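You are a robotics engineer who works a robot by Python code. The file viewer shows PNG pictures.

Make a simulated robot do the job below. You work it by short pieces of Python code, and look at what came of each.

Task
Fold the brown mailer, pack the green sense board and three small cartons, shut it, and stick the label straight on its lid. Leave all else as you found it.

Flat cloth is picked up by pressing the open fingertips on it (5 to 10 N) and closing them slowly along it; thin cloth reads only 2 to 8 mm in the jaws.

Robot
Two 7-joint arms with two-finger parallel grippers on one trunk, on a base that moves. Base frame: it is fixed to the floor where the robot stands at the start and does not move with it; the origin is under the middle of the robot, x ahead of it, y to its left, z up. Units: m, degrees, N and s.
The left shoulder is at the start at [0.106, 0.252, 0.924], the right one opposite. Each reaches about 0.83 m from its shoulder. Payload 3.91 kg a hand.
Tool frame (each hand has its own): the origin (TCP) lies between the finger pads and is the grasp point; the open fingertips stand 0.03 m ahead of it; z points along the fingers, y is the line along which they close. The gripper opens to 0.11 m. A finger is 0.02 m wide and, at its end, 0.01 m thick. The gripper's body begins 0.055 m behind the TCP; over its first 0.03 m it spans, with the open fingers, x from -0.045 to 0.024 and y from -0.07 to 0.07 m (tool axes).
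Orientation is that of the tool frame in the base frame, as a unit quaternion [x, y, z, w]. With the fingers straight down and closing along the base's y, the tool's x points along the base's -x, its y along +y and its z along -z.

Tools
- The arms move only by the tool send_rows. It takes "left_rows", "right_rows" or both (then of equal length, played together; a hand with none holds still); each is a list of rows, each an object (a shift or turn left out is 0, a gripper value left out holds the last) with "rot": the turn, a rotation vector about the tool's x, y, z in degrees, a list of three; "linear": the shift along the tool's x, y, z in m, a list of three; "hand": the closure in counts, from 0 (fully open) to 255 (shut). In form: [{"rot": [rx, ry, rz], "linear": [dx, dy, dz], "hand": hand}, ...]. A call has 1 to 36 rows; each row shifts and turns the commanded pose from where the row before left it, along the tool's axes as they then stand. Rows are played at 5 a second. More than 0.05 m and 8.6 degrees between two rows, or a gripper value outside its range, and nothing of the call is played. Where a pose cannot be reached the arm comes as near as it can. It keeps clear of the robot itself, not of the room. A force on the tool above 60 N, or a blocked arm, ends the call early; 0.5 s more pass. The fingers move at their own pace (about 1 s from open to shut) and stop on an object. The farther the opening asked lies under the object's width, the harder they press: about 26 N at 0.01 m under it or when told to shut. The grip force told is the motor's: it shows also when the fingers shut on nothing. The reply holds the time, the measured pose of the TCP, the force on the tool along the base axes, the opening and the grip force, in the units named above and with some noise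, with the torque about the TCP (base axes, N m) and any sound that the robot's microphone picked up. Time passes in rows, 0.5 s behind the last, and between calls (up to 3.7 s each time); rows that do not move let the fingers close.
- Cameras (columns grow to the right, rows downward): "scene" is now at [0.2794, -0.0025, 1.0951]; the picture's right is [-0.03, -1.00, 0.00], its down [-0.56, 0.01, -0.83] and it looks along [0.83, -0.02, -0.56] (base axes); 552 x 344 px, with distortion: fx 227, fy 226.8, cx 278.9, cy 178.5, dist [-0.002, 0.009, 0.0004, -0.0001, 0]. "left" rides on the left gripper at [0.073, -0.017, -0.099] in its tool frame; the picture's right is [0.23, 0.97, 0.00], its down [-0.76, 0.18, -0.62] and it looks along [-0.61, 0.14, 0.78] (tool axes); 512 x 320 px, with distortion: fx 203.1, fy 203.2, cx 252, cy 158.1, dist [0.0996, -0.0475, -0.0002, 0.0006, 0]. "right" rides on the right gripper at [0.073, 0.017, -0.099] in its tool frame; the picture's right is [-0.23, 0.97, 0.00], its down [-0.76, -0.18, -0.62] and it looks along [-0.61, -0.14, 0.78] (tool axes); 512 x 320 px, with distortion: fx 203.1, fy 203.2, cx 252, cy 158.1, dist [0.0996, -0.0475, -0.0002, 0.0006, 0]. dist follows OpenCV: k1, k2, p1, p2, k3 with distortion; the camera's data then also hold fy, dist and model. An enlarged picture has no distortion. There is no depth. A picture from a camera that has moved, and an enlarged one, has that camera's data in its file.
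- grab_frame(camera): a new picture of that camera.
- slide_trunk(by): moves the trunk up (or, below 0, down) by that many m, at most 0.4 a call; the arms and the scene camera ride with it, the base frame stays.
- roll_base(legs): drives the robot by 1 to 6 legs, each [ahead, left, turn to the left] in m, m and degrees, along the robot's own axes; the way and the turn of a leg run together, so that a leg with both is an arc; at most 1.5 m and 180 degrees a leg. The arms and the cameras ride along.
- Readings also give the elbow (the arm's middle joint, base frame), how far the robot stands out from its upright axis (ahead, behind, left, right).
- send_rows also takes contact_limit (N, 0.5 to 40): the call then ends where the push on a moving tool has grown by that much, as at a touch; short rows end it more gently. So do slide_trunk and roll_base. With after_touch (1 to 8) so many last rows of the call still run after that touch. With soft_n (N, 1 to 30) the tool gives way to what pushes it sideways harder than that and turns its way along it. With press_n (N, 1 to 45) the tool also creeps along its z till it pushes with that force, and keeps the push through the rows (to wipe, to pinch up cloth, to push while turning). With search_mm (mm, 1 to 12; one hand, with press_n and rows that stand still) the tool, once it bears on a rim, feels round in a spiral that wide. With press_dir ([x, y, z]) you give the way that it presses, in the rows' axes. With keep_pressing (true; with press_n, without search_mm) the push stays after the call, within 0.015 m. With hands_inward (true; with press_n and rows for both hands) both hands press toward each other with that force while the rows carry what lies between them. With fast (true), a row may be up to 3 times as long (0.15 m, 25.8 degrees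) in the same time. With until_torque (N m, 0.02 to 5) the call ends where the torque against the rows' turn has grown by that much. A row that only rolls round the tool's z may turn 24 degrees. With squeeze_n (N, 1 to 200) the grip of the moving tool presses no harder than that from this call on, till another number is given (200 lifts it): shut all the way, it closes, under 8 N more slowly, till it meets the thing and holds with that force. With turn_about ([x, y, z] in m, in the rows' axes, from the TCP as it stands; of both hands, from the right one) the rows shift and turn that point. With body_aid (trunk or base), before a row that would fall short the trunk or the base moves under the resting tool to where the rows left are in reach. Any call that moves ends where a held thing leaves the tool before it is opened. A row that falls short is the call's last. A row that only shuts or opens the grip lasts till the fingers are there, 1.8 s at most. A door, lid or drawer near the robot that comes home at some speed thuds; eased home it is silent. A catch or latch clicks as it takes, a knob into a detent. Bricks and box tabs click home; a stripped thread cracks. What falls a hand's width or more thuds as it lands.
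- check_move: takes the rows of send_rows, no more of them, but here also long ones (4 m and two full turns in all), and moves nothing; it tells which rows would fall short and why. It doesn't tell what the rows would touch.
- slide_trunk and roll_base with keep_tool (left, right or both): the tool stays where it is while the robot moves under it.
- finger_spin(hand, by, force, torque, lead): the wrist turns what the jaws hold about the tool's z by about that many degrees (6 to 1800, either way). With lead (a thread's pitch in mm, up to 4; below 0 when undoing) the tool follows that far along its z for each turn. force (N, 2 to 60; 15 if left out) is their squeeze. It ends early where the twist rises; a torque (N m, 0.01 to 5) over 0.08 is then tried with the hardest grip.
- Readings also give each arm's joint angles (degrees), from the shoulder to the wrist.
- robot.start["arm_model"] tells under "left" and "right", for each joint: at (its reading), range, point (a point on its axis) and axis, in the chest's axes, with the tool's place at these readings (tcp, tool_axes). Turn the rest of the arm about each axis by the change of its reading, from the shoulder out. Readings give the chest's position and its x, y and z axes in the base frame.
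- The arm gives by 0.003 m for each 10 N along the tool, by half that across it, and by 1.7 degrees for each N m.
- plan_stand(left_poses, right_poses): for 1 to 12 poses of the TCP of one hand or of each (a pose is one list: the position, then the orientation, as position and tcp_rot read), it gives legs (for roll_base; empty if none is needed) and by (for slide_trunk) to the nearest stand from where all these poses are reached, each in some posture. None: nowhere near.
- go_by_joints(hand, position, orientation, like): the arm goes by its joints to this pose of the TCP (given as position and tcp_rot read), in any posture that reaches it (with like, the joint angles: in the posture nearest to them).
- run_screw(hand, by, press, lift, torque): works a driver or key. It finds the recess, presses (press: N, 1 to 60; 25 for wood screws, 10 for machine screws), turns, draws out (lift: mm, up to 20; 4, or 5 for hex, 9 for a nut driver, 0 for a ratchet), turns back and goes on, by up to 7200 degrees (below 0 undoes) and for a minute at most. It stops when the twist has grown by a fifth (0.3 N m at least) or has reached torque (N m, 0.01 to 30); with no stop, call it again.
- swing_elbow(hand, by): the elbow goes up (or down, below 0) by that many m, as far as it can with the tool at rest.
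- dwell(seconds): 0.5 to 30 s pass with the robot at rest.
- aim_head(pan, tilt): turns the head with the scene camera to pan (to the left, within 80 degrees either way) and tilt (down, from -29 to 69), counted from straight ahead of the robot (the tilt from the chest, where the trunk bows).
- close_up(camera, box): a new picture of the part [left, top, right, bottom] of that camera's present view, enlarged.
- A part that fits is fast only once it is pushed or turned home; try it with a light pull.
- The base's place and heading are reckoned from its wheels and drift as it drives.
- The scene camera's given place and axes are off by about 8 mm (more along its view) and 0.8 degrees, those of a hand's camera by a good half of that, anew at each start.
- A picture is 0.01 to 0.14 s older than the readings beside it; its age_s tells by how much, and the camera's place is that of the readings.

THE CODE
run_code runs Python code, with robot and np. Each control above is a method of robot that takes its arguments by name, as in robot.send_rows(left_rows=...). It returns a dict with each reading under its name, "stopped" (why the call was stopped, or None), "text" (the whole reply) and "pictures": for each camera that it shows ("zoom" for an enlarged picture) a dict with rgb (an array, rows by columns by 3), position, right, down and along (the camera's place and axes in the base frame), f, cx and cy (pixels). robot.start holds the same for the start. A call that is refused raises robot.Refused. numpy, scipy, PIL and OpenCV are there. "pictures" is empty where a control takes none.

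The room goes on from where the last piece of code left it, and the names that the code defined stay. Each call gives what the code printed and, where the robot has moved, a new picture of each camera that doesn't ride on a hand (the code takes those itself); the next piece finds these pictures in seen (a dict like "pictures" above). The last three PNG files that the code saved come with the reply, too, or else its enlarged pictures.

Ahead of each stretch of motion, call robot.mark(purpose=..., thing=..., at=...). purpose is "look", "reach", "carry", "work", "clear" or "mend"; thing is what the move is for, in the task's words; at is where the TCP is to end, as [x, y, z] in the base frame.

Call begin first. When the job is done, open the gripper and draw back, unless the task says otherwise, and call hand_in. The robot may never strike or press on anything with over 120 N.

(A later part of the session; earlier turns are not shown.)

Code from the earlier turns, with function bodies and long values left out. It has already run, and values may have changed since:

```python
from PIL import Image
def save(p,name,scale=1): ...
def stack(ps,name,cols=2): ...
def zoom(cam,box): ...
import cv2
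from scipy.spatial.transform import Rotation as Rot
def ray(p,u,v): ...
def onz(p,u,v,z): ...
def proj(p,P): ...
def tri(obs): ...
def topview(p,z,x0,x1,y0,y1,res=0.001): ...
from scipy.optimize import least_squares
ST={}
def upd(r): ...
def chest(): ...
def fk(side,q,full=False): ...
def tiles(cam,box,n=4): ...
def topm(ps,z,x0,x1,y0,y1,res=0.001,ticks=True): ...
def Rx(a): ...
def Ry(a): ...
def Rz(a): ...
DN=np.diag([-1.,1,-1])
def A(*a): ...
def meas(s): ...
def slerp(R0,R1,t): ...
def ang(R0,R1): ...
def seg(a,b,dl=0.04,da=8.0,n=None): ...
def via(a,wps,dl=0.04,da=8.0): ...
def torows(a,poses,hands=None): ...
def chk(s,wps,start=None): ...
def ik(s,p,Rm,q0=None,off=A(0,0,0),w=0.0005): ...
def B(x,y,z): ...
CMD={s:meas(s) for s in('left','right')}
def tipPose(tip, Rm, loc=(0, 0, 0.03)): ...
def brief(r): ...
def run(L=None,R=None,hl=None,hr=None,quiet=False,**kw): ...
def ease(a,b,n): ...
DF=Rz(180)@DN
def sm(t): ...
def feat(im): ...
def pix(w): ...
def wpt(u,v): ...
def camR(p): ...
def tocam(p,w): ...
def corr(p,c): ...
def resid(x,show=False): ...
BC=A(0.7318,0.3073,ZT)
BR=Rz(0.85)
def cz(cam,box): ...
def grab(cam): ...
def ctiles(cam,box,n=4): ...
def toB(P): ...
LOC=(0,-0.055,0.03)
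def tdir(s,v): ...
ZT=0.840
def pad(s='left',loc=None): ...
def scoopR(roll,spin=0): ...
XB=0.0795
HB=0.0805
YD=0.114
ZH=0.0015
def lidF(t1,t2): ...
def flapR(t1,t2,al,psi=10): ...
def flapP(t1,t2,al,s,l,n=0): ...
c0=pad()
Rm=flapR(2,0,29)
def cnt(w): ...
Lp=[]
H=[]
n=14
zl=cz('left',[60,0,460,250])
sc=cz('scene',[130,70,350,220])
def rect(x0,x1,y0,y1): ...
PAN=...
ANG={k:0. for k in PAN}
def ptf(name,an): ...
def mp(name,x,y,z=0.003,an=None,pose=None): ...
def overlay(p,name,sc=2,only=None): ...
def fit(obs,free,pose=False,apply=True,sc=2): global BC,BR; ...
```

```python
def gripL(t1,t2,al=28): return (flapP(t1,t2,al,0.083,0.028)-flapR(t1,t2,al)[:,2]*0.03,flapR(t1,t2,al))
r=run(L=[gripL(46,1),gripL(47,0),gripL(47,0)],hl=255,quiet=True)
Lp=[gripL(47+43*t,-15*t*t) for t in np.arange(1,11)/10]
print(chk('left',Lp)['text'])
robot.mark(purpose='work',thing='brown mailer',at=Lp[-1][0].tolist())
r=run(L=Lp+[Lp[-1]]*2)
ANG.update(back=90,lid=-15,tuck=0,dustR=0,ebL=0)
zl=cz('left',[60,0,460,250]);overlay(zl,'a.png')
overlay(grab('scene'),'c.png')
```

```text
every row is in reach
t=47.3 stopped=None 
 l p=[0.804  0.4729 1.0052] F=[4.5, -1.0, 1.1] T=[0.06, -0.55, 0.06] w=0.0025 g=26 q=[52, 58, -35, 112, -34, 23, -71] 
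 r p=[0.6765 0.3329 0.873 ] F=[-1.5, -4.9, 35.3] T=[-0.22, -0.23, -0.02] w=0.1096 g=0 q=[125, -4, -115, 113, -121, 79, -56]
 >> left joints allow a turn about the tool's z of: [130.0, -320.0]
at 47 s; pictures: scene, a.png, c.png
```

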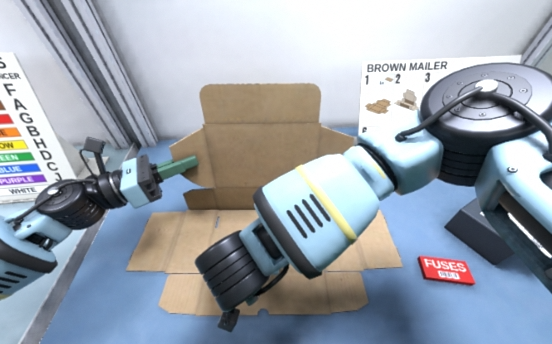

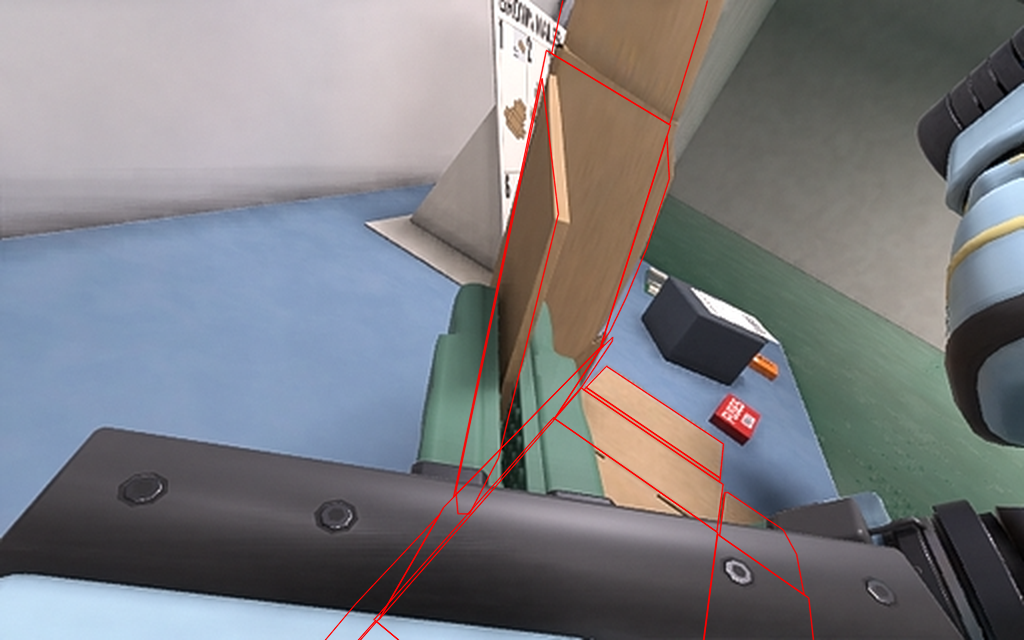

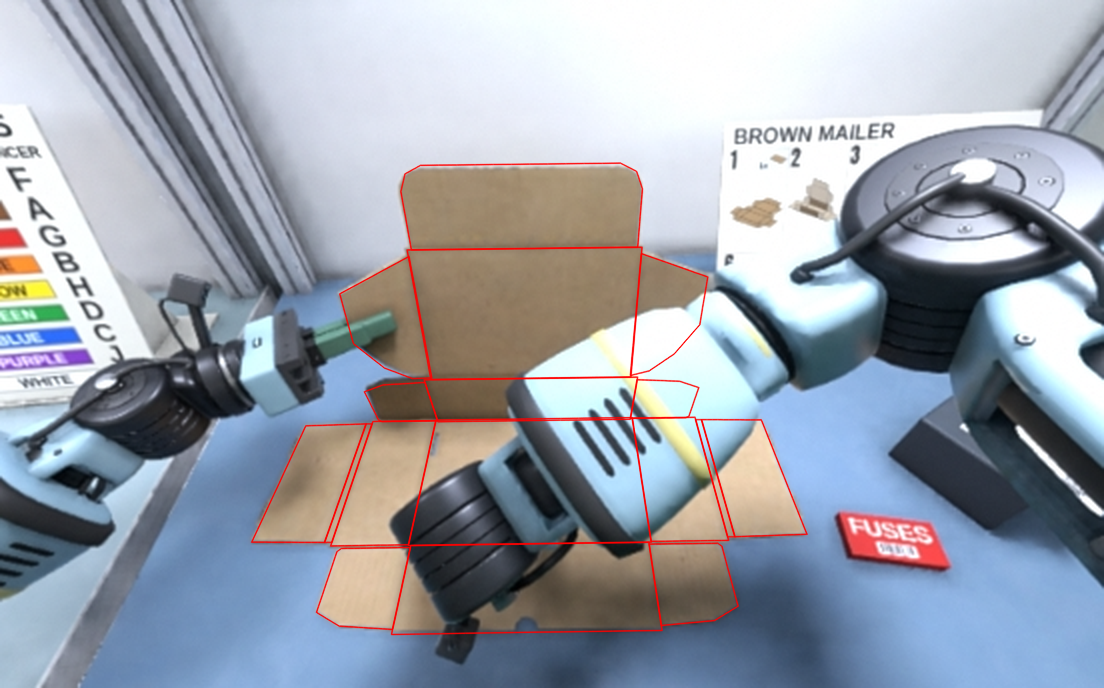

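```python
Lp=[gripL(90+23*t,-15-28*t) for t in np.arange(1,11)/10]
print(chk('left',Lp)['text'])
robot.mark(purpose='work',thing='brown mailer',at=Lp[-1][0].tolist())
r=run(L=Lp+[Lp[-1]]*2,contact_limit=7)
def creaseM(s,pt,axis):
    P,_=meas(s);return (np.array(ST[s+'_torque'])+np.cross(P-pt,ST[s+'_force']))@axis
ANG.update(back=113,lid=-43)
print(creaseM('left',B(XB,0,0),BR[:,1]),creaseM('left',mp('back',.16,0),BR[:,1]))
zl=cz('left',[60,0,460,250]);overlay(zl,'a.png')
sc=cz('scene',[150,70,390,230]);overlay(sc,'c.png')
```

```text
every row is in reach
t=49.8 stopped=stopped in row 10 (left hand): the force on the tool changed by as much as was asked; the commanded pose now lies on the row's line, as far along as the tool got 
 l p=[0.7848 0.4719 1.0035] F=[4.1, -2.9, -1.7] T=[0.2, -0.45, 0.06] w=0.0056 g=26 q=[49, 61, -34, 116, -33, 20, -70] 
 r p=[0.6765 0.3329 0.873 ] F=[-1.8, -4.6, 35.1] T=[-0.18, -0.21, -0.11] w=0.1096 g=0 q=[125, -4, -115, 113, -121, 79, -56]
 >> left joints allow a turn about the tool's z of: [130.0, -320.0] | stopped in row 10 (left hand): the force on the tool changed by as much as was asked; the commanded pose now lies on the row's line, as far along as the tool got
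0.16941604903210547 -0.07906371012981908
at 50 s; pictures: scene, a.png, c.png
```

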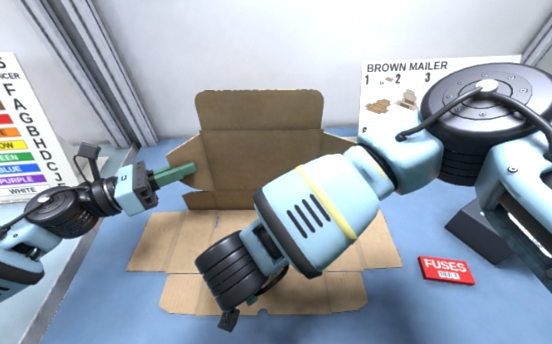

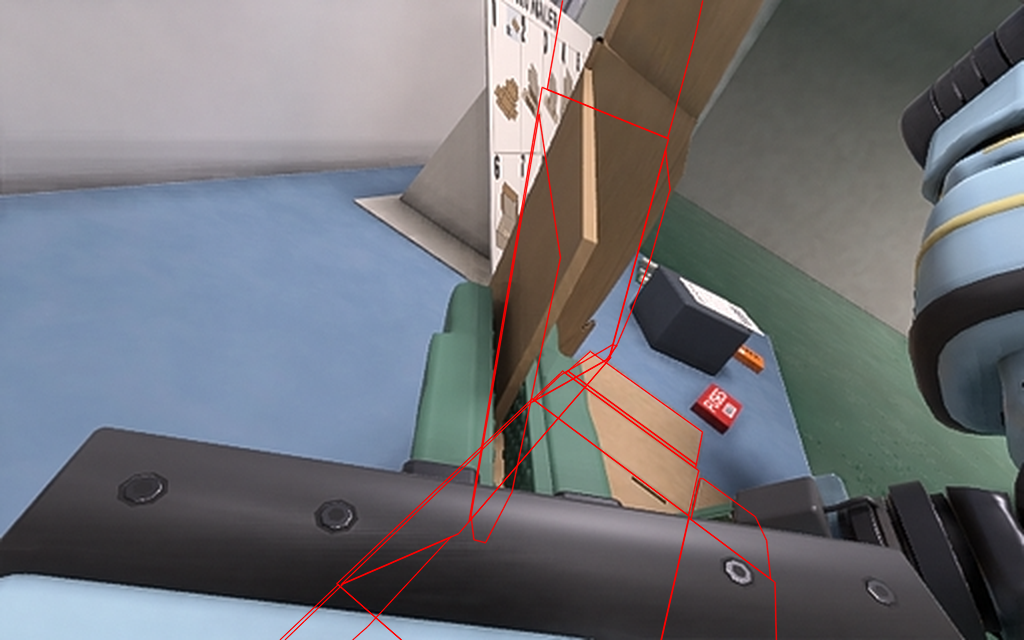

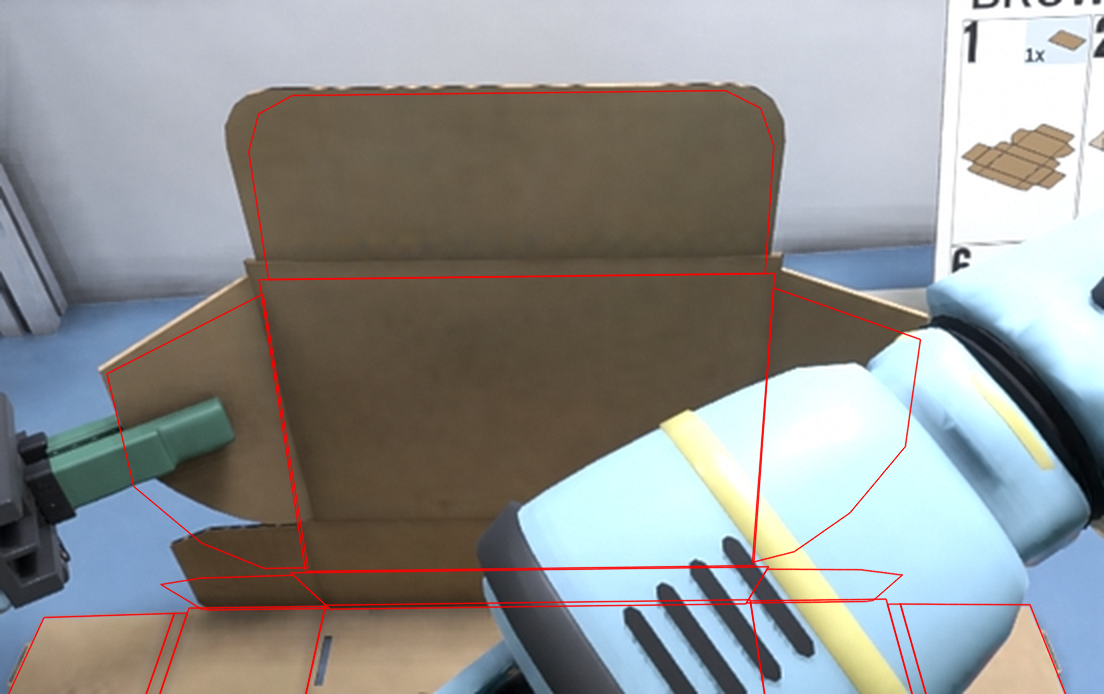

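```python
fit([(sc,(297,522),'back',.160,.1225),(sc,(245,261),'lid',.3115,.1147),(sc,(783,255),'lid',.3115,-.1147),(sc,(100,373),'dustL',.280,.184),(sc,(171,546),'ebL',.1403,.197),
 (zl,(603,40),'lid',.3115,.1147),(zl,(597,240),'dustL',.280,.184),(zl,(698,119),'lid',.3115,-.1147)],['back','lid','dustL','ebL'])
print(creaseM('left',B(XB,0,0),BR[:,1]),creaseM('left',mp('back',.16,0),BR[:,1]))
o,Rm=lidF(ANG['back'],ANG['lid']);P,Rt=meas('left')
v=Rx(ANG['dustL']).T@(Rm.T@(toB(P+Rt@A(0,0,.03))-o)-A(0,YD,0));print('tip s,l,n',v)
print(Rot.from_matrix(flapR(ANG['back'],ANG['lid'],ANG['dustL']).T@Rt).as_rotvec(degrees=True))
```

```text
{'back': np.float64(91.8), 'lid': np.float64(-7.0), 'dustL': np.float64(29.7), 'ebL': np.float64(-0.2)} None res mm [0.8 0.9 1.  0.7 0.9 1.8 1.5 2.4]
0.16941604903210547 -0.15611163377521886
tip s,l,n [0.0815 0.0277 0.0006]
[ 0.1632 -5.5943 -9.3022]
at 50 s; pictures: none, as the robot has not moved
```

```python
def gripL(t1,t2,al=28,psi=15): 
    Rm=flapR(t1,t2,al,psi);return (flapP(t1,t2,al,0.0815,0.0277)-Rm[:,2]*0.03,Rm)
Lp=seg(CMD['left'],gripL(94,-6,26),n=2)+[gripL(94+9*t,-6+2*t,26-36*t) for t in np.arange(1,9)/8]
print(chk('left',Lp)['text'])
robot.mark(purpose='work',thing='brown mailer',at=Lp[-1][0].tolist())
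r=run(L=Lp+[Lp[-1]]*2)
ANG.update(back=103,lid=-4,dustL=-10)
print(creaseM('left',B(XB,0,0),BR[:,1]),creaseM('left',mp('back',.16,0),BR[:,1]))
sc=cz('scene',[150,70,390,230]);overlay(sc,'c.png')
Lp=seg(CMD['left'],gripL(95,-2,-3),n=4)
r=run(L=Lp,hl=[cnt(0.02),cnt(0.04),cnt(0.06),cnt(0.07)])
ANG.update(back=92,lid=0,dustL=0)
zl=cz('left',[60,0,460,250]);overlay(zl,'a.png')
sc=cz('scene',[150,70,390,230]);overlay(sc,'b.png')
```

```text
every row is in reach
t=52.5 stopped=None 
 l p=[0.7879 0.4801 0.9996] F=[1.6, 1.0, 7.5] T=[0.21, -0.25, 0.27] w=0.0025 g=26 q=[61, 38, -29, 79, -30, 84, -93] 
 r p=[0.6764 0.333  0.873 ] F=[0.2, -4.6, 34.0] T=[-0.17, -0.23, 0.02] w=0.1096 g=0 q=[125, -4, -115, 113, -121, 79, -56]
 >> left joints allow a turn about the tool's z of: [100.0, -300.0]
0.16093219651725618 -0.11436946988854278
t=54.2 stopped=None 
 l p=[0.8004 0.4787 0.9953] F=[1.5, 0.6, 0.0] T=[-0.03, 0.01, 0.02] w=0.0698 g=1 q=[58, 39, -28, 82, -29, 76, -89] 
 r p=[0.6764 0.333  0.873 ] F=[-0.5, -5.3, 34.5] T=[-0.21, -0.22, -0.04] w=0.1096 g=0 q=[125, -4, -115, 113, -121, 79, -56]
 >> left joints allow a turn about the tool's z of: [100.0, -300.0]
at 54 s; pictures: scene, c.png, a.png, b.png
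```

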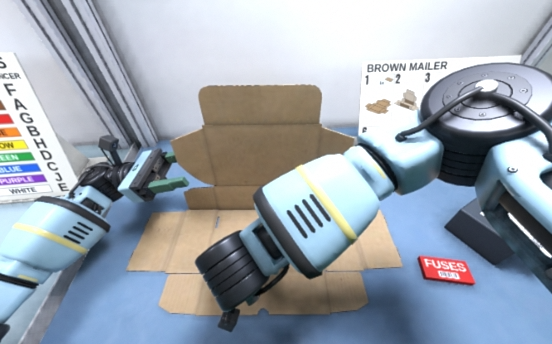

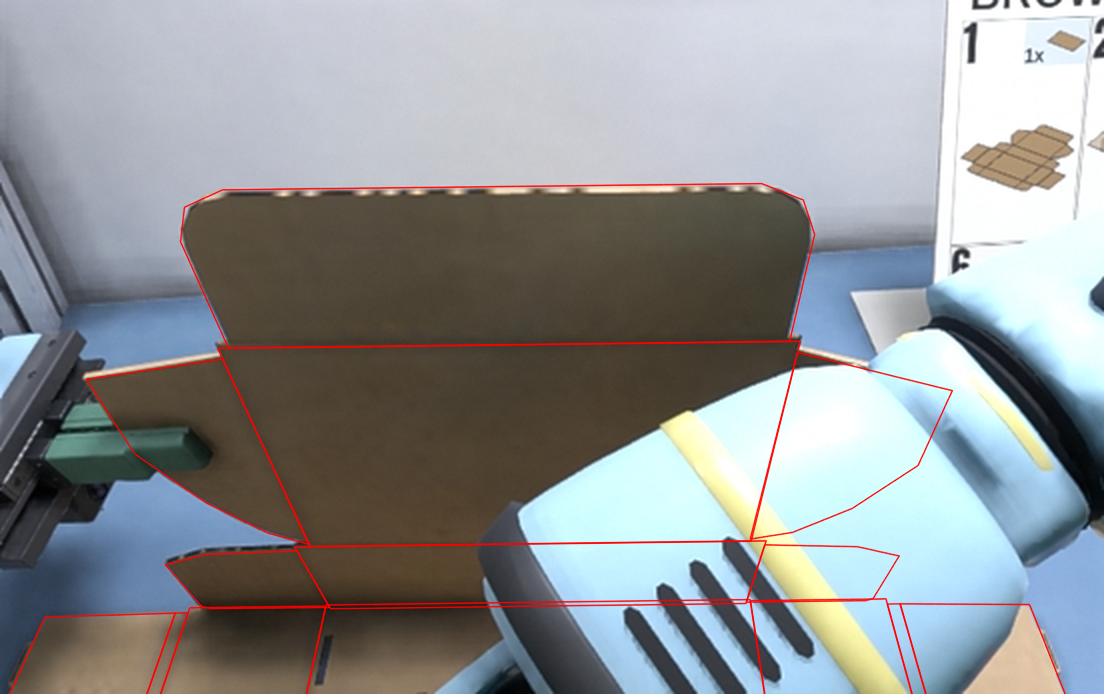

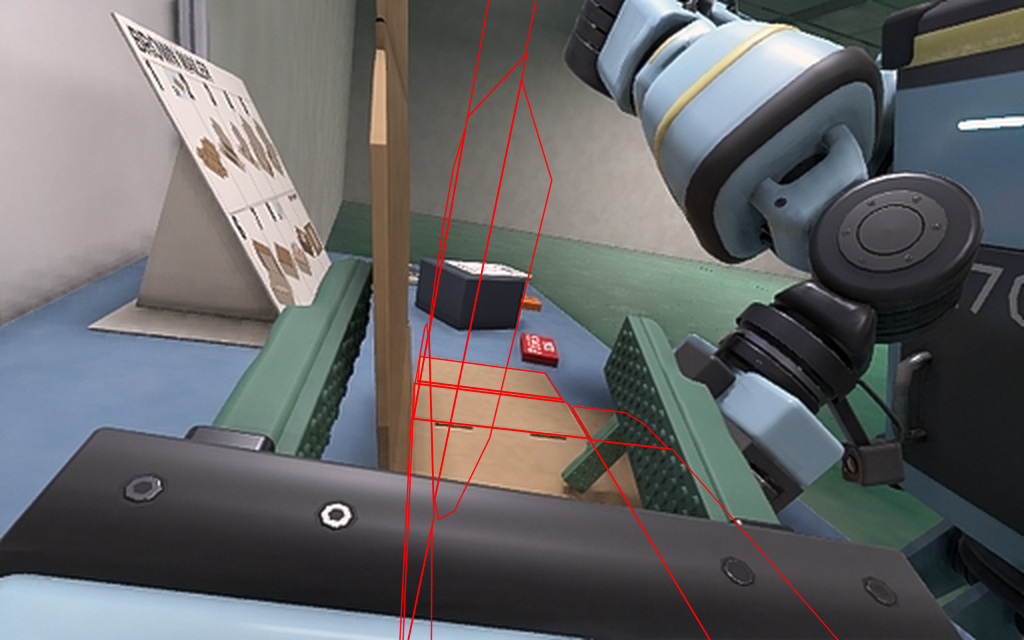

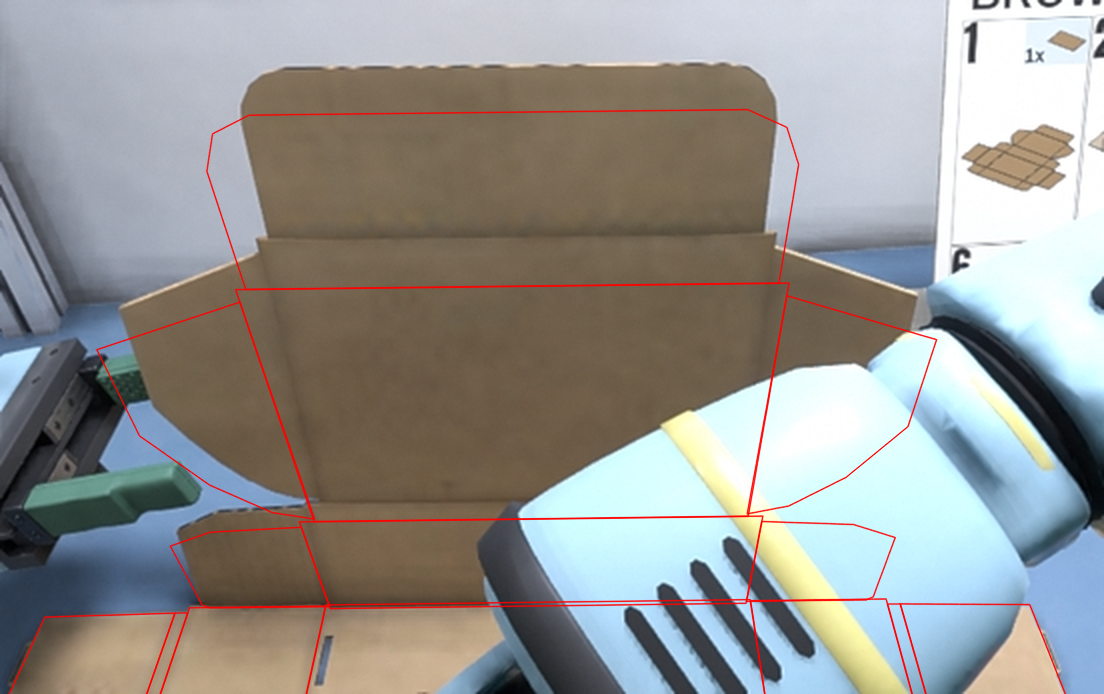

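```python
fit([(sc,(306,505),'back',.160,.1225),(sc,(257,239),'lid',.3115,.1147),(sc,(776,233),'lid',.3115,-.1147),(sc,(121,310),'dustL',.280,.184),(sc,(177,532),'ebL',.1403,.197),(sc,(918,297),'dustR',.280,-.184),
 (zl,(387,145),'dustL',.280,.184),(zl,(386,50),'dustL',.305,.1147)],['back','lid','dustL','ebL','dustR'])
```

```text
{'back': np.float64(83.1), 'lid': np.float64(-1.3), 'dustL': np.float64(3.2), 'ebL': np.float64(-1.0), 'dustR': np.float64(0.8)} None res mm [1.3 0.6 0.8 0.6 0.8 0.4 1.2 1.3]
at 54 s; pictures: none, as the robot has not moved
```

```python
Lp=seg(CMD['left'],gripL(99,-3,-4),n=3)+seg(gripL(99,-3,-4),gripL(110,-4,-10),n=4)
robot.mark(purpose='work',thing='brown mailer',at=Lp[-1][0].tolist())
r=run(L=Lp+[Lp[-1]],hl=[cnt(0.045),cnt(0.02),255])
robot.mark(purpose='clear',thing='brown mailer',at=gripL(92,-1,-3)[0].tolist())
Lp=seg(CMD['left'],gripL(92,-1,-3),n=5)
r=run(L=Lp,hl=[cnt(0.01),cnt(0.02),cnt(0.03),cnt(0.04),cnt(0.05)])
ANG.update(back=90,lid=0,dustL=0)
zl=cz('left',[60,0,460,250]);overlay(zl,'a.png')
sc=cz('scene',[150,70,390,230]);overlay(sc,'b.png')
```

```text
t=56.0 stopped=None 
 l p=[0.7698 0.478  0.992 ] F=[3.0, -1.6, 0.0] T=[-0.01, -0.26, 0.2] w=0.0025 g=26 q=[59, 40, -29, 82, -31, 84, -99] 
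 r p=[0.6764 0.333  0.873 ] F=[-1.0, -4.5, 34.7] T=[-0.2, -0.22, 0.01] w=0.1096 g=0 q=[125, -4, -115, 113, -121, 79, -56]
 >> left joints allow a turn about the tool's z of: [90.0, -320.0]
t=57.4 stopped=None 
 l p=[0.8063 0.4799 0.995 ] F=[1.0, 0.0, -0.3] T=[0.02, 0.03, 0.02] w=0.0505 g=1 q=[60, 39, -29, 80, -28, 75, -88] 
 r p=[0.6764 0.333  0.873 ] F=[-1.4, -5.5, 34.5] T=[-0.17, -0.24, 0.04] w=0.1096 g=0 q=[125, -4, -115, 113, -121, 79, -56]
 >> left joints allow a turn about the tool's z of: [100.0, -300.0]
at 57 s; pictures: scene, a.png, b.png
```

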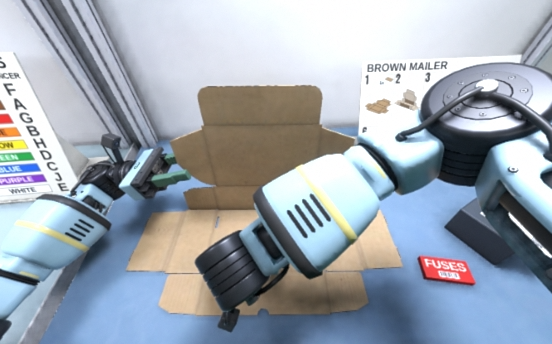

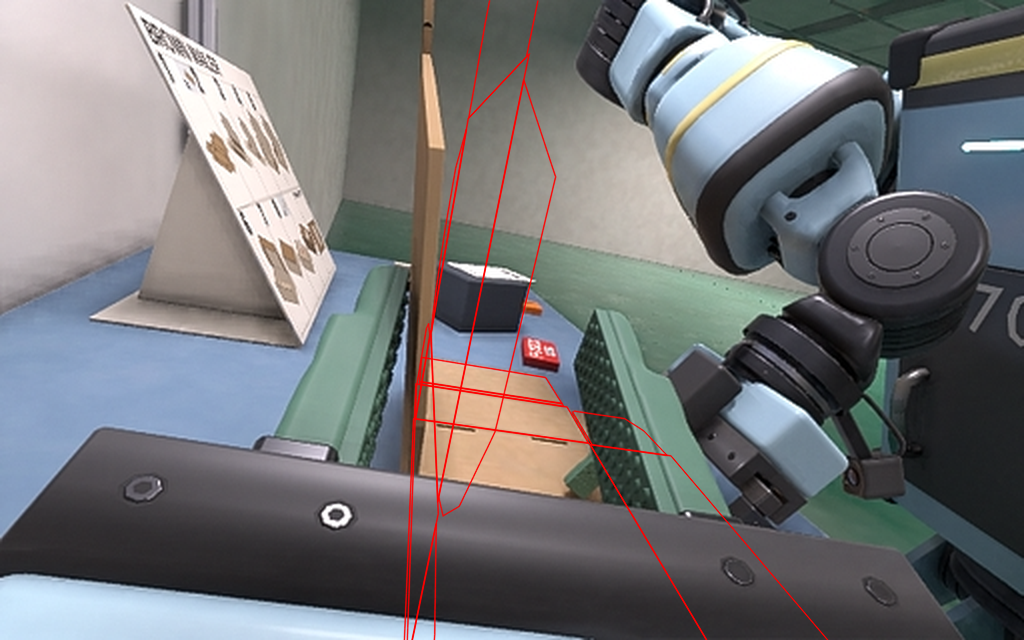

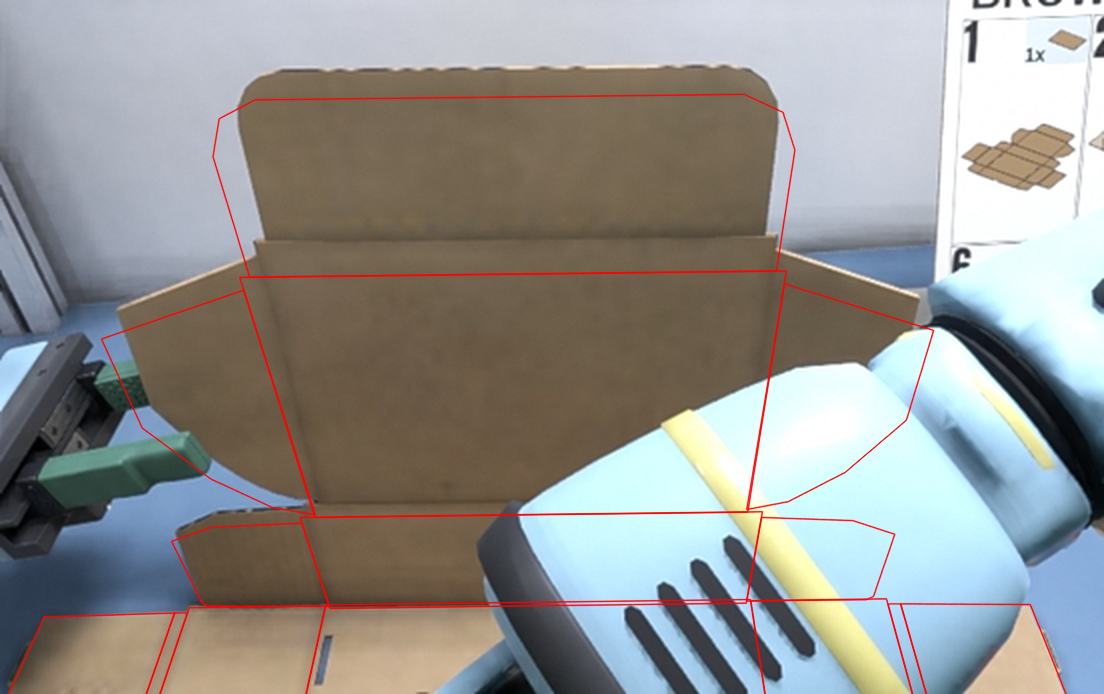

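```python
ANG.update(back=83.7,lid=-1.3,dustL=4)
from scipy.interpolate import PchipInterpolator
def flow(a,wps,n=None,dl=0.04,da=7.5):
    # smooth path through poses
    ps=[a]+list(wps);d=[0]
    for i in range(1,len(ps)): d.append(d[-1]+max(np.linalg.norm(ps[i][0]-ps[i-1][0])/dl,ang(ps[i][1],ps[i-1][1])/da,0.8))
    d=np.array(d);f=PchipInterpolator(d,np.array([p[0] for p in ps]))
    if n is None: n=int(np.ceil(d[-1]))
    while True:
        out=[]
        for s in np.linspace(0,d[-1],n+1)[1:]:
            i=min(np.searchsorted(d,s-1e-9)-1,len(ps)-2);i=max(i,0)
            out.append((f(s),slerp(ps[i][1],ps[i+1][1],(s-d[i])/(d[i+1]-d[i]))))
        q=[a]+out
        if all(np.linalg.norm(q[i+1][0]-q[i][0])<0.049 and ang(q[i][1],q[i+1][1])<8.5 for i in range(n)): return out
        n+=1
def both(Lp,Rp):
    n=max(len(Lp),len(Rp));Lp=list(Lp)+[Lp[-1]]*(n-len(Lp));Rp=list(Rp)+[Rp[-1]]*(n-len(Rp))
    return robot.check_move(left_rows=torows(CMD['left'],Lp),right_rows=torows(CMD['right'],Rp))['text']
RF=BR@Ry(-3)@Rz(90)@DN;LOCF=(0,0.055,0.03)
RV=BR@DN
a=CMD['right']
Rp=flow(a,[(a[0]+A(0.004,-0.004,0.015),a[1]),tipPose(B(0.005,-0.05,0.022),RV),tipPose(B(0.005,-0.05,0.007),RV)],dl=0.02,da=6)
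a=CMD['left']
Lp=flow(a,[(a[0]+BR@A(-0.003,0.06,0.0),a[1]),(B(-0.04,0.21,0.13),slerp(a[1],RF,0.5)),tipPose(B(-0.166,0.10,0.04),RF,LOCF),tipPose(B(-0.166,0.10,0.008),RF,LOCF)],dl=0.03)
print(len(Lp),len(Rp),both(Lp,Rp))
for t1 in(30,60,103):
    Rm=BR@Rx(-8)@Ry(-15)@Rz(90)@DN
    p=tipPose(B(-XB-0.07*np.cos(np.radians(t1)),0.10,0.07*np.sin(np.radians(t1))),Rm,LOCF)
    print(t1,both([Lp[2],Lp[8],Lp[-1],p],[Rp[-1]]*4))
```

```text
18 7 every row is in reach
30 every row is in reach
60 every row is in reach
103 every row is in reach
at 57 s; pictures: scene
```

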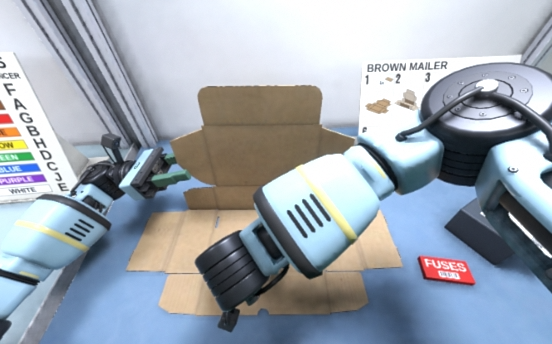

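```python
a=CMD['right']
Rp=flow(a,[(a[0]+A(0.0,0.0,0.016),a[1]),tipPose(B(-0.02,-0.01,0.034),slerp(a[1],RV,0.5)),tipPose(B(0.005,-0.05,0.026),RV),tipPose(B(0.005,-0.05,0.016),RV)],n=12,dl=0.02,da=6)
robot.mark(purpose='reach',thing='brown mailer',at=Lp[-1][0].tolist())
r=run(Lp,Rp,hl=[cnt(0.05)]*4+[0])
for s in CMD: print(s,meas(s)[0]-CMD[s][0],ang(meas(s)[1],CMD[s][1]));CMD[s]=meas(s)
r=run(R=seg(CMD['right'],tipPose(B(0.005,-0.05,-0.001),RV),dl=0.004),contact_limit=5,quiet=True);print(pad('right',(0,0,.03)))
r=run(R=[CMD['right']]*3,press_n=28,keep_pressing=True)
zl=grab('left');overlay(zl,'a.png');overlay(grab('right'),'b.png')
```

```text
t=62.1 stopped=None 
 l p=[0.6141 0.4053 0.8861] F=[-0.3, 0.8, -0.3] T=[0.01, 0.01, 0.03] w=0.1099 g=0 q=[90, 39, -78, 136, -109, 100, 4] 
 r p=[0.7379 0.257  0.873 ] F=[-0.6, -0.1, 5.5] T=[-0.13, 0.0, -0.04] w=0.1102 g=0 q=[120, 14, -108, 97, -88, 73, -99]
 >> left joints allow a turn about the tool's z of: [180.0, -170.0] | right joints allow a turn about the tool's z of: [270.0, -70.0]
left [-0.0036 -0.0003  0.0053] 1.2145601565986506
right [ 0.0004 -0.0004 -0.013 ] 0.6907482016910796
[ 0.0066 -0.0499  0.0044]
t=64.0 stopped=None 
 l p=[0.6139 0.4049 0.8858] F=[-0.4, -0.1, 0.4] T=[0.02, 0.01, -0.01] w=0.1099 g=0 q=[90, 39, -78, 136, -109, 100, 4] 
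 r p=[0.7394 0.2575 0.874 ] F=[-3.4, -4.6, 28.5] T=[-0.28, 0.04, 0.0] w=0.1102 g=0 q=[120, 14, -108, 96, -88, 73, -99]
 >> right joints allow a turn about the tool's z of: [270.0, -70.0]
at 64 s; pictures: scene, a.png, b.png
```

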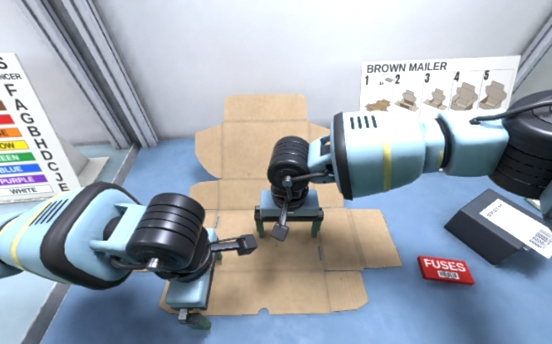

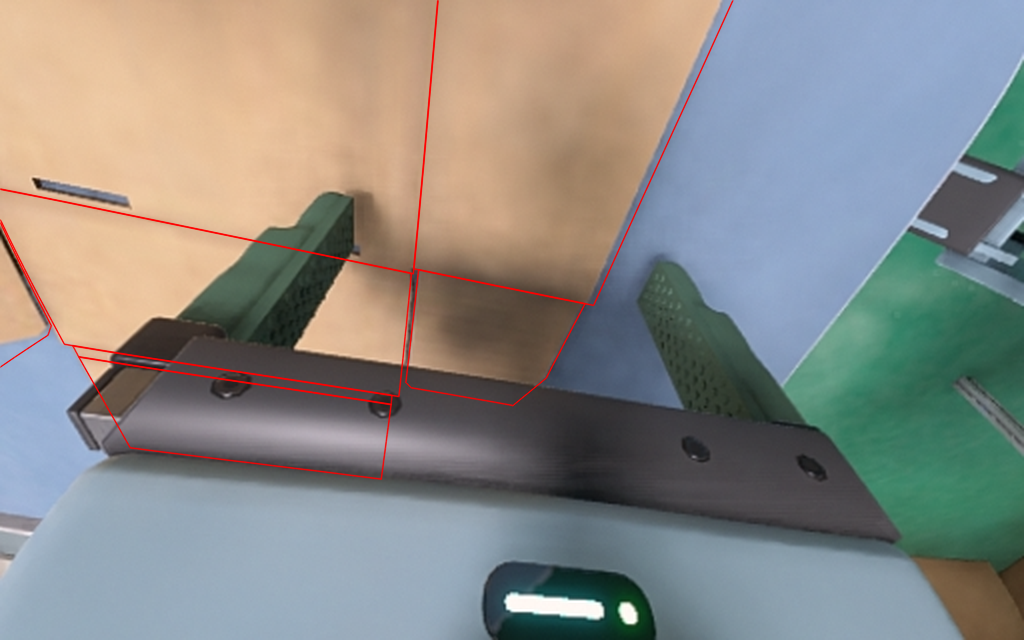

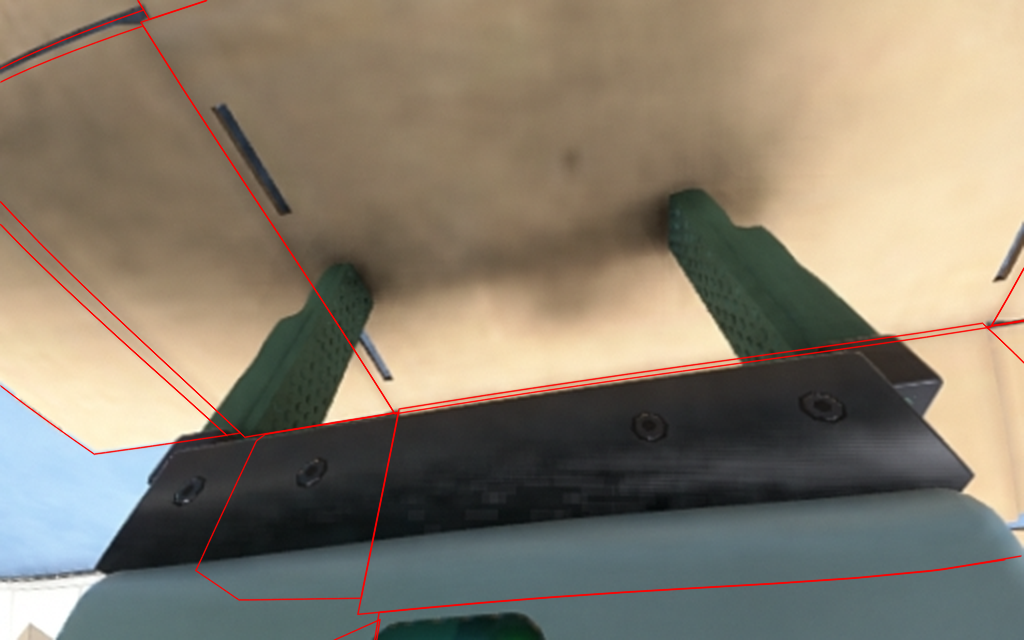

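```python
print(toB(onz(zl,660/2,150/2,0.843)),toB(onz(zl,589/2,303/2,0.843)))
def estcmd(s):
    P,Rm=meas(s);F=Rm.T@np.array(ST[s+'_force']);return (P-Rm@(F*A(.00015,.00015,.0003)),Rot.from_rotvec(-np.radians(1.7)*np.array(ST[s+'_torque'])).as_matrix()@Rm)
robot.mark(purpose='reach',thing='brown mailer',at=tipPose(B(-0.158,0.10,0.0),RF,LOCF)[0].tolist())
r=run(L=seg(CMD['left'],tipPose(B(-0.1615,0.10,0.004),RF,LOCF),n=2),quiet=True)
r=run(L=seg(CMD['left'],tipPose(B(-0.1615,0.10,-0.003),RF,LOCF),dl=0.0015),contact_limit=4);print(pad('left',LOCF))
a=CMD['left']
r=run(L=seg(a,(a[0]+BR@A(0.003,0,0),a[1]),n=2),quiet=True)
robot.mark(purpose='work',thing='brown mailer',at=CMD['left'][0].tolist())
r=run(L=[CMD['left']]*5,press_n=7,press_dir=tdir('left',BR@A(1,0,0)));print(pad('left',LOCF))
save(cz('left',[270,90,370,170]),'a.png',2)
```

```text
[-0.1585  0.0561  0.003 ] [-0.1577  0.1221  0.003 ]
t=66.8 stopped=stopped in row 4 (left hand): the force on the tool changed by as much as was asked; the commanded pose now lies on the row's line, as far along as the tool got 
 l p=[0.6225 0.4053 0.8732] F=[-0.2, 0.2, 2.5] T=[-0.04, 0.12, 0.0] w=0.1097 g=0 q=[90, 39, -79, 134, -112, 100, 2] 
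 r p=[0.7394 0.2575 0.874 ] F=[-3.1, -4.6, 28.0] T=[-0.25, 0.01, 0.0] w=0.1102 g=0 q=[120, 14, -108, 96, -88, 73, -99]
 >> left joints allow a turn about the tool's z of: [180.0, -170.0] | stopped in row 4 (left hand): the force on the tool changed by as much as was asked; the commanded pose now lies on the row's line, as far along as the tool got
[-0.1614  0.0997  0.0007]
t=68.8 stopped=None 
 l p=[0.626  0.406  0.8733] F=[-6.8, 0.1, 1.7] T=[-0.03, 0.32, -0.02] w=0.1099 g=1 q=[90, 39, -79, 133, -112, 99, 1] 
 r p=[0.7394 0.2575 0.874 ] F=[-2.1, -4.2, 27.5] T=[-0.24, 0.02, 0.01] w=0.1102 g=0 q=[120, 14, -108, 96, -88, 73, -99]
 >> left joints allow a turn about the tool's z of: [180.0, -180.0]
[-0.1579  0.1005  0.0008]
at 69 s; pictures: scene, a.png
```

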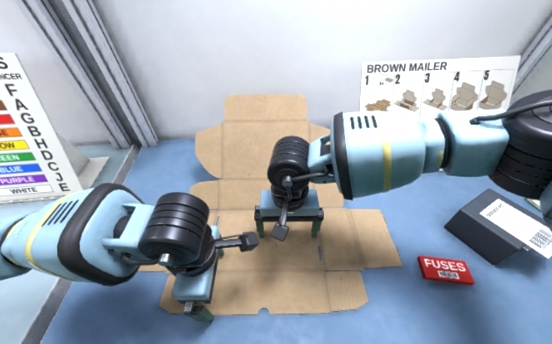

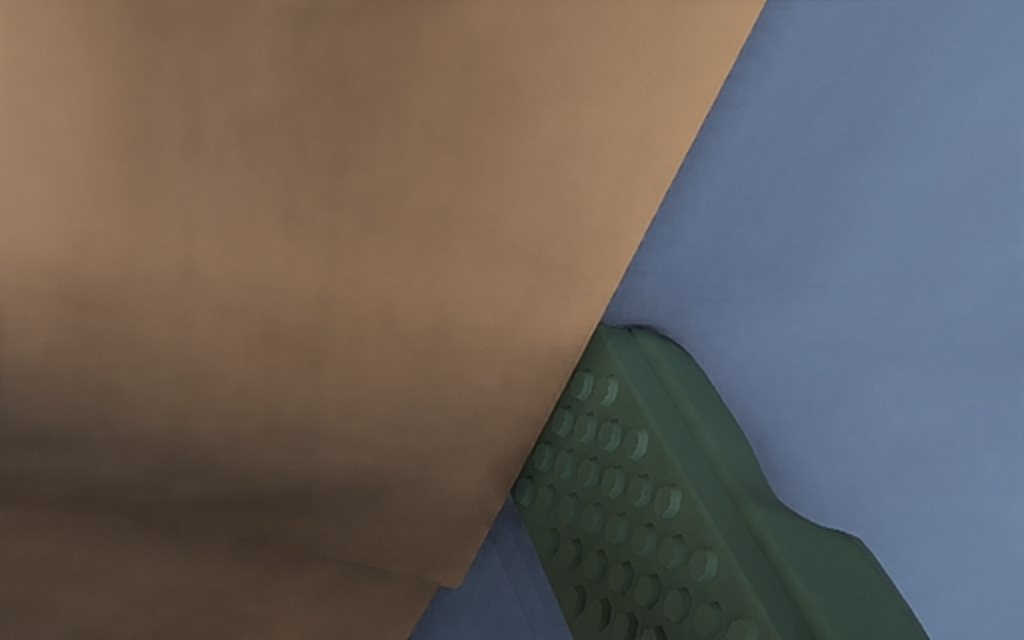

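```python
c0=pad('left',LOCF);hg=A(-0.079,c0[1],0.0015);v0=c0-hg
def frontR(t): return BR@Ry(-(3+12*t))@Rz(90)@DN
Lp=[]
for th in(2,5,9,13,17,21,25,29,33,37,41,45):
    Lp.append(tipPose(B(*(hg+Ry(th)@v0)),frontR(th/45),LOCF))
CMD['left']=tipPose(B(*c0),frontR(0),LOCF)
robot.mark(purpose='work',thing='brown mailer',at=Lp[-1][0].tolist())
r=run(L=Lp,press_n=6,press_dir=tdir('left',BR@A(1,0,0)));c=pad('left',LOCF);print(c,np.linalg.norm(c-hg))
ANG.update(front=45)
zl=grab('left');overlay(zl,'a.png');save(cz('left',[270,90,370,170]),'b.png',2)
```

```text
t=71.7 stopped=None 
 l p=[0.6567 0.4075 0.9419] F=[-0.2, 0.7, 0.2] T=[-0.01, 0.03, 0.0] w=0.1100 g=0 q=[97, 38, -75, 137, -113, 104, 4] 
 r p=[0.7395 0.2576 0.874 ] F=[-4.2, -5.6, 27.3] T=[-0.24, 0.01, -0.04] w=0.1102 g=0 q=[120, 14, -108, 96, -88, 73, -99]
 >> left joints allow a turn about the tool's z of: [180.0, -170.0]
[-0.1188  0.1014  0.0585] 0.06955235414259338
at 72 s; pictures: scene, a.png, b.png
```

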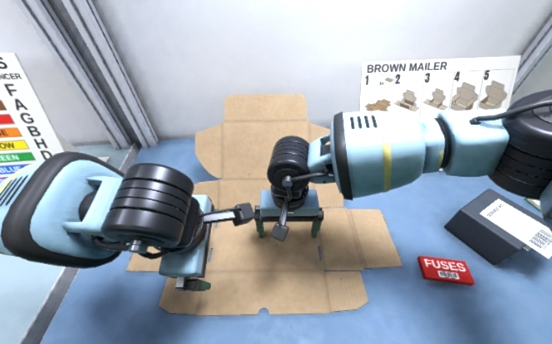

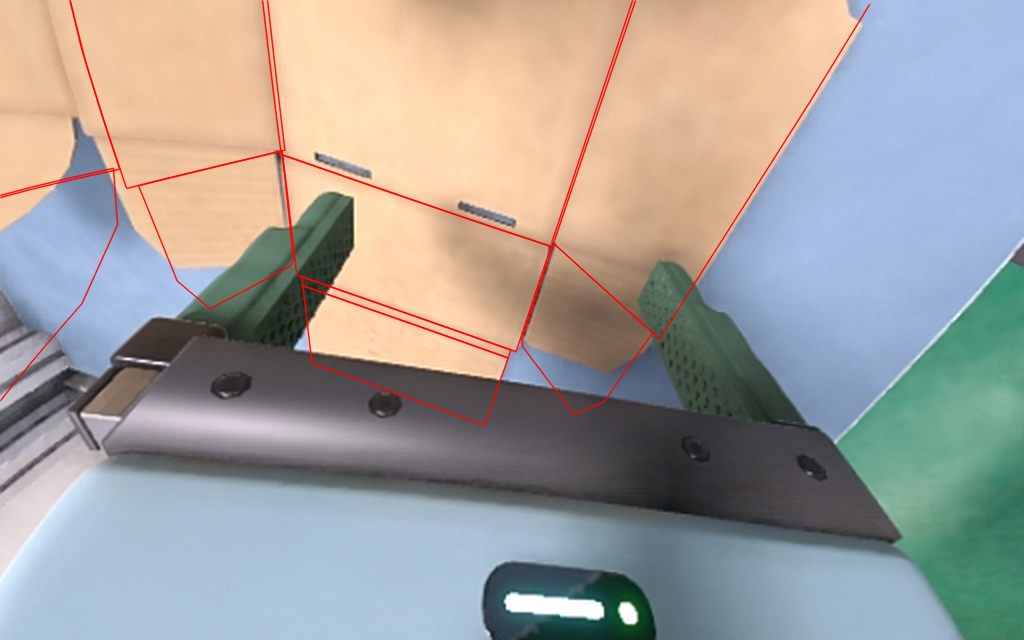

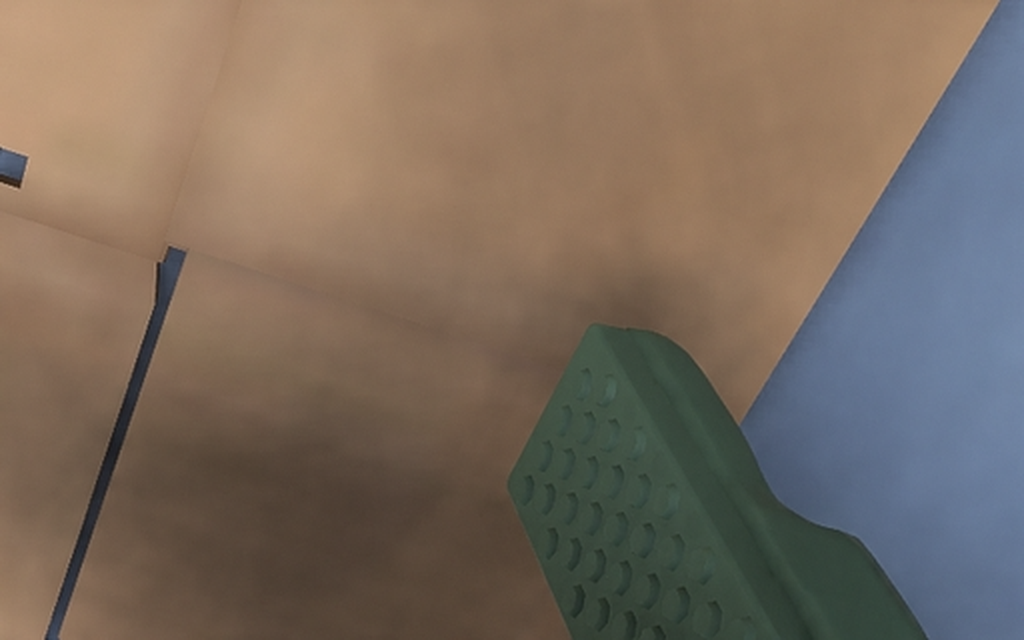

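```python
ANG.update(front=0)
sc=cz('scene',[150,70,390,230]);overlay(sc,'b.png')
fit([(zl,(114,139),'back',.160,.1225),(zl,(164,267),'ebL',.1403,.197),(zl,(856,25),'front',-.158,.0)],['back','front'])
```

```text
{'back': np.float64(37.4), 'front': np.float64(-9.1)} None res mm [10.9  6.3 10.8]
at 72 s; pictures: b.png
```

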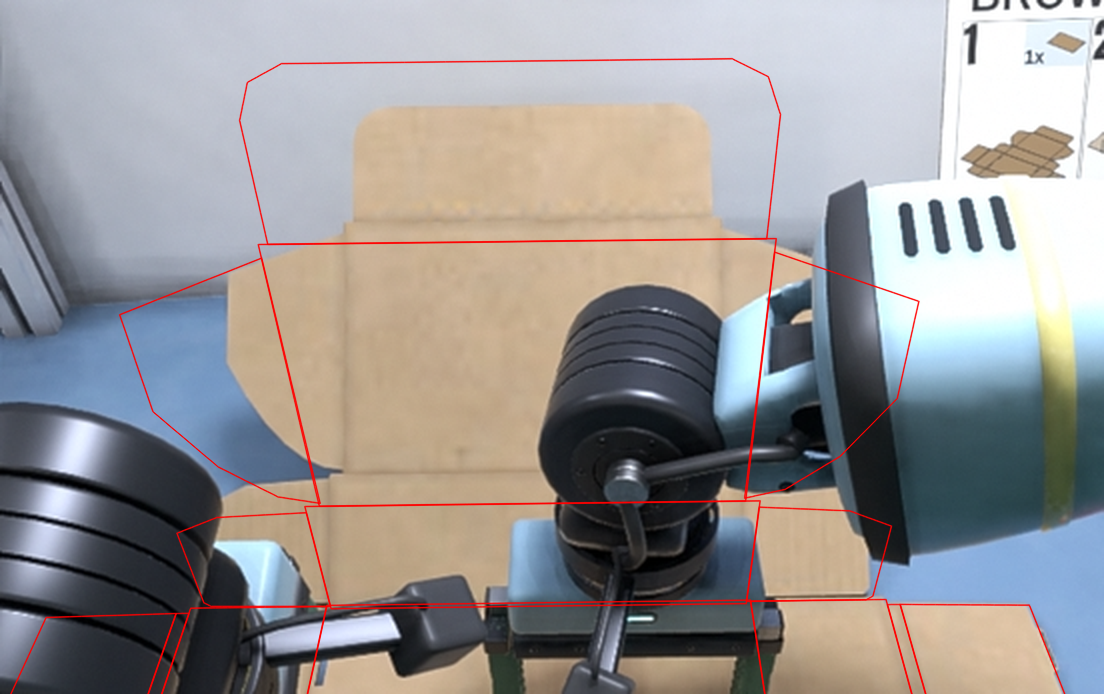

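```python
ANG.update(front=0,back=45)
fit([(sc,(331,475),'back',.160,.1225),(sc,(343,222),'lid',.3115,.1147),(sc,(720,217),'lid',.3115,-.1147),(sc,(229,274),'dustL',.280,.184),(sc,(392,105),'tuck',.388,.089)],['back','lid','dustL'])
robot.mark(purpose='mend',thing='brown mailer',at=tipPose(B(-0.158,0.085,0.0),RF,LOCF)[0].tolist())
r=run(R=[CMD['right']]*3,press_n=36,keep_pressing=True,quiet=True)
CMD['left']=meas('left')
YF=0.09
Lp=flow(CMD['left'],[tipPose(B(-0.158,YF,0.025),RF,LOCF),tipPose(B(-0.162,YF,0.005),RF,LOCF)],dl=0.015)
r=run(L=Lp,quiet=True);CMD['left']=meas('left');print(pad('left',LOCF),Rot.from_matrix(RF.T@CMD['left'][1]).as_rotvec(degrees=True))
r=run(L=seg(CMD['left'],tipPose(B(-0.1615,YF,-0.003),RF,LOCF),dl=0.0015),contact_limit=4,quiet=True);print(pad('left',LOCF))
a=CMD['left']
r=run(L=seg(a,(a[0]+BR@A(0.0045,0,0),a[1]),n=2),quiet=True)
robot.mark(purpose='work',thing='brown mailer',at=CMD['left'][0].tolist())
r=run(L=[CMD['left']]*4,press_n=12,press_dir=tdir('left',BR@A(1,0,0)));print(pad('left',LOCF))
a=CMD['left'];tgt=(a[0]+BR@A(0.0002,0,0.006),a[1])
r=run(L=seg(a,tgt,n=4)+[tgt]*2,press_n=12,press_dir=tdir('left',BR@A(1,0,0)));print(pad('left',LOCF))
save(cz('left',[270,90,370,170]),'a.png',2)
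```

```text
{'back': np.float64(44.4), 'lid': np.float64(-7.3), 'dustL': np.float64(1.6)} None res mm [3.1 2.3 2.3 0.8 1.1]
[-0.1637  0.089   0.0057] [-0.1637 -0.0632 -0.1208]
[-0.162   0.0892  0.0012]
t=78.0 stopped=None 
 l p=[0.6273 0.3961 0.8726] F=[-11.9, 1.8, -0.5] T=[0.03, 0.36, -0.06] w=0.1098 g=1 q=[92, 37, -82, 131, -111, 98, 2] 
 r p=[0.7395 0.2576 0.8739] F=[-2.7, -6.1, 34.2] T=[-0.3, 0.04, -0.02] w=0.1102 g=0 q=[120, 14, -108, 96, -88, 72, -99]
 >> left joints allow a turn about the tool's z of: [180.0, -170.0]
[-0.157   0.0907  0.0005]
t=79.3 stopped=None 
 l p=[0.6266 0.3963 0.8798] F=[-11.0, 1.4, -0.5] T=[0.06, 0.26, -0.08] w=0.1098 g=1 q=[93, 37, -81, 131, -110, 98, 3] 
 r p=[0.7396 0.2577 0.8739] F=[-3.3, -5.6, 35.3] T=[-0.16, 0.02, 0.02] w=0.1102 g=0 q=[120, 14, -108, 96, -88, 72, -99]
 >> left joints allow a turn about the tool's z of: [180.0, -170.0]
[-0.1577  0.0908  0.0078]
at 79 s; pictures: scene, a.png
```

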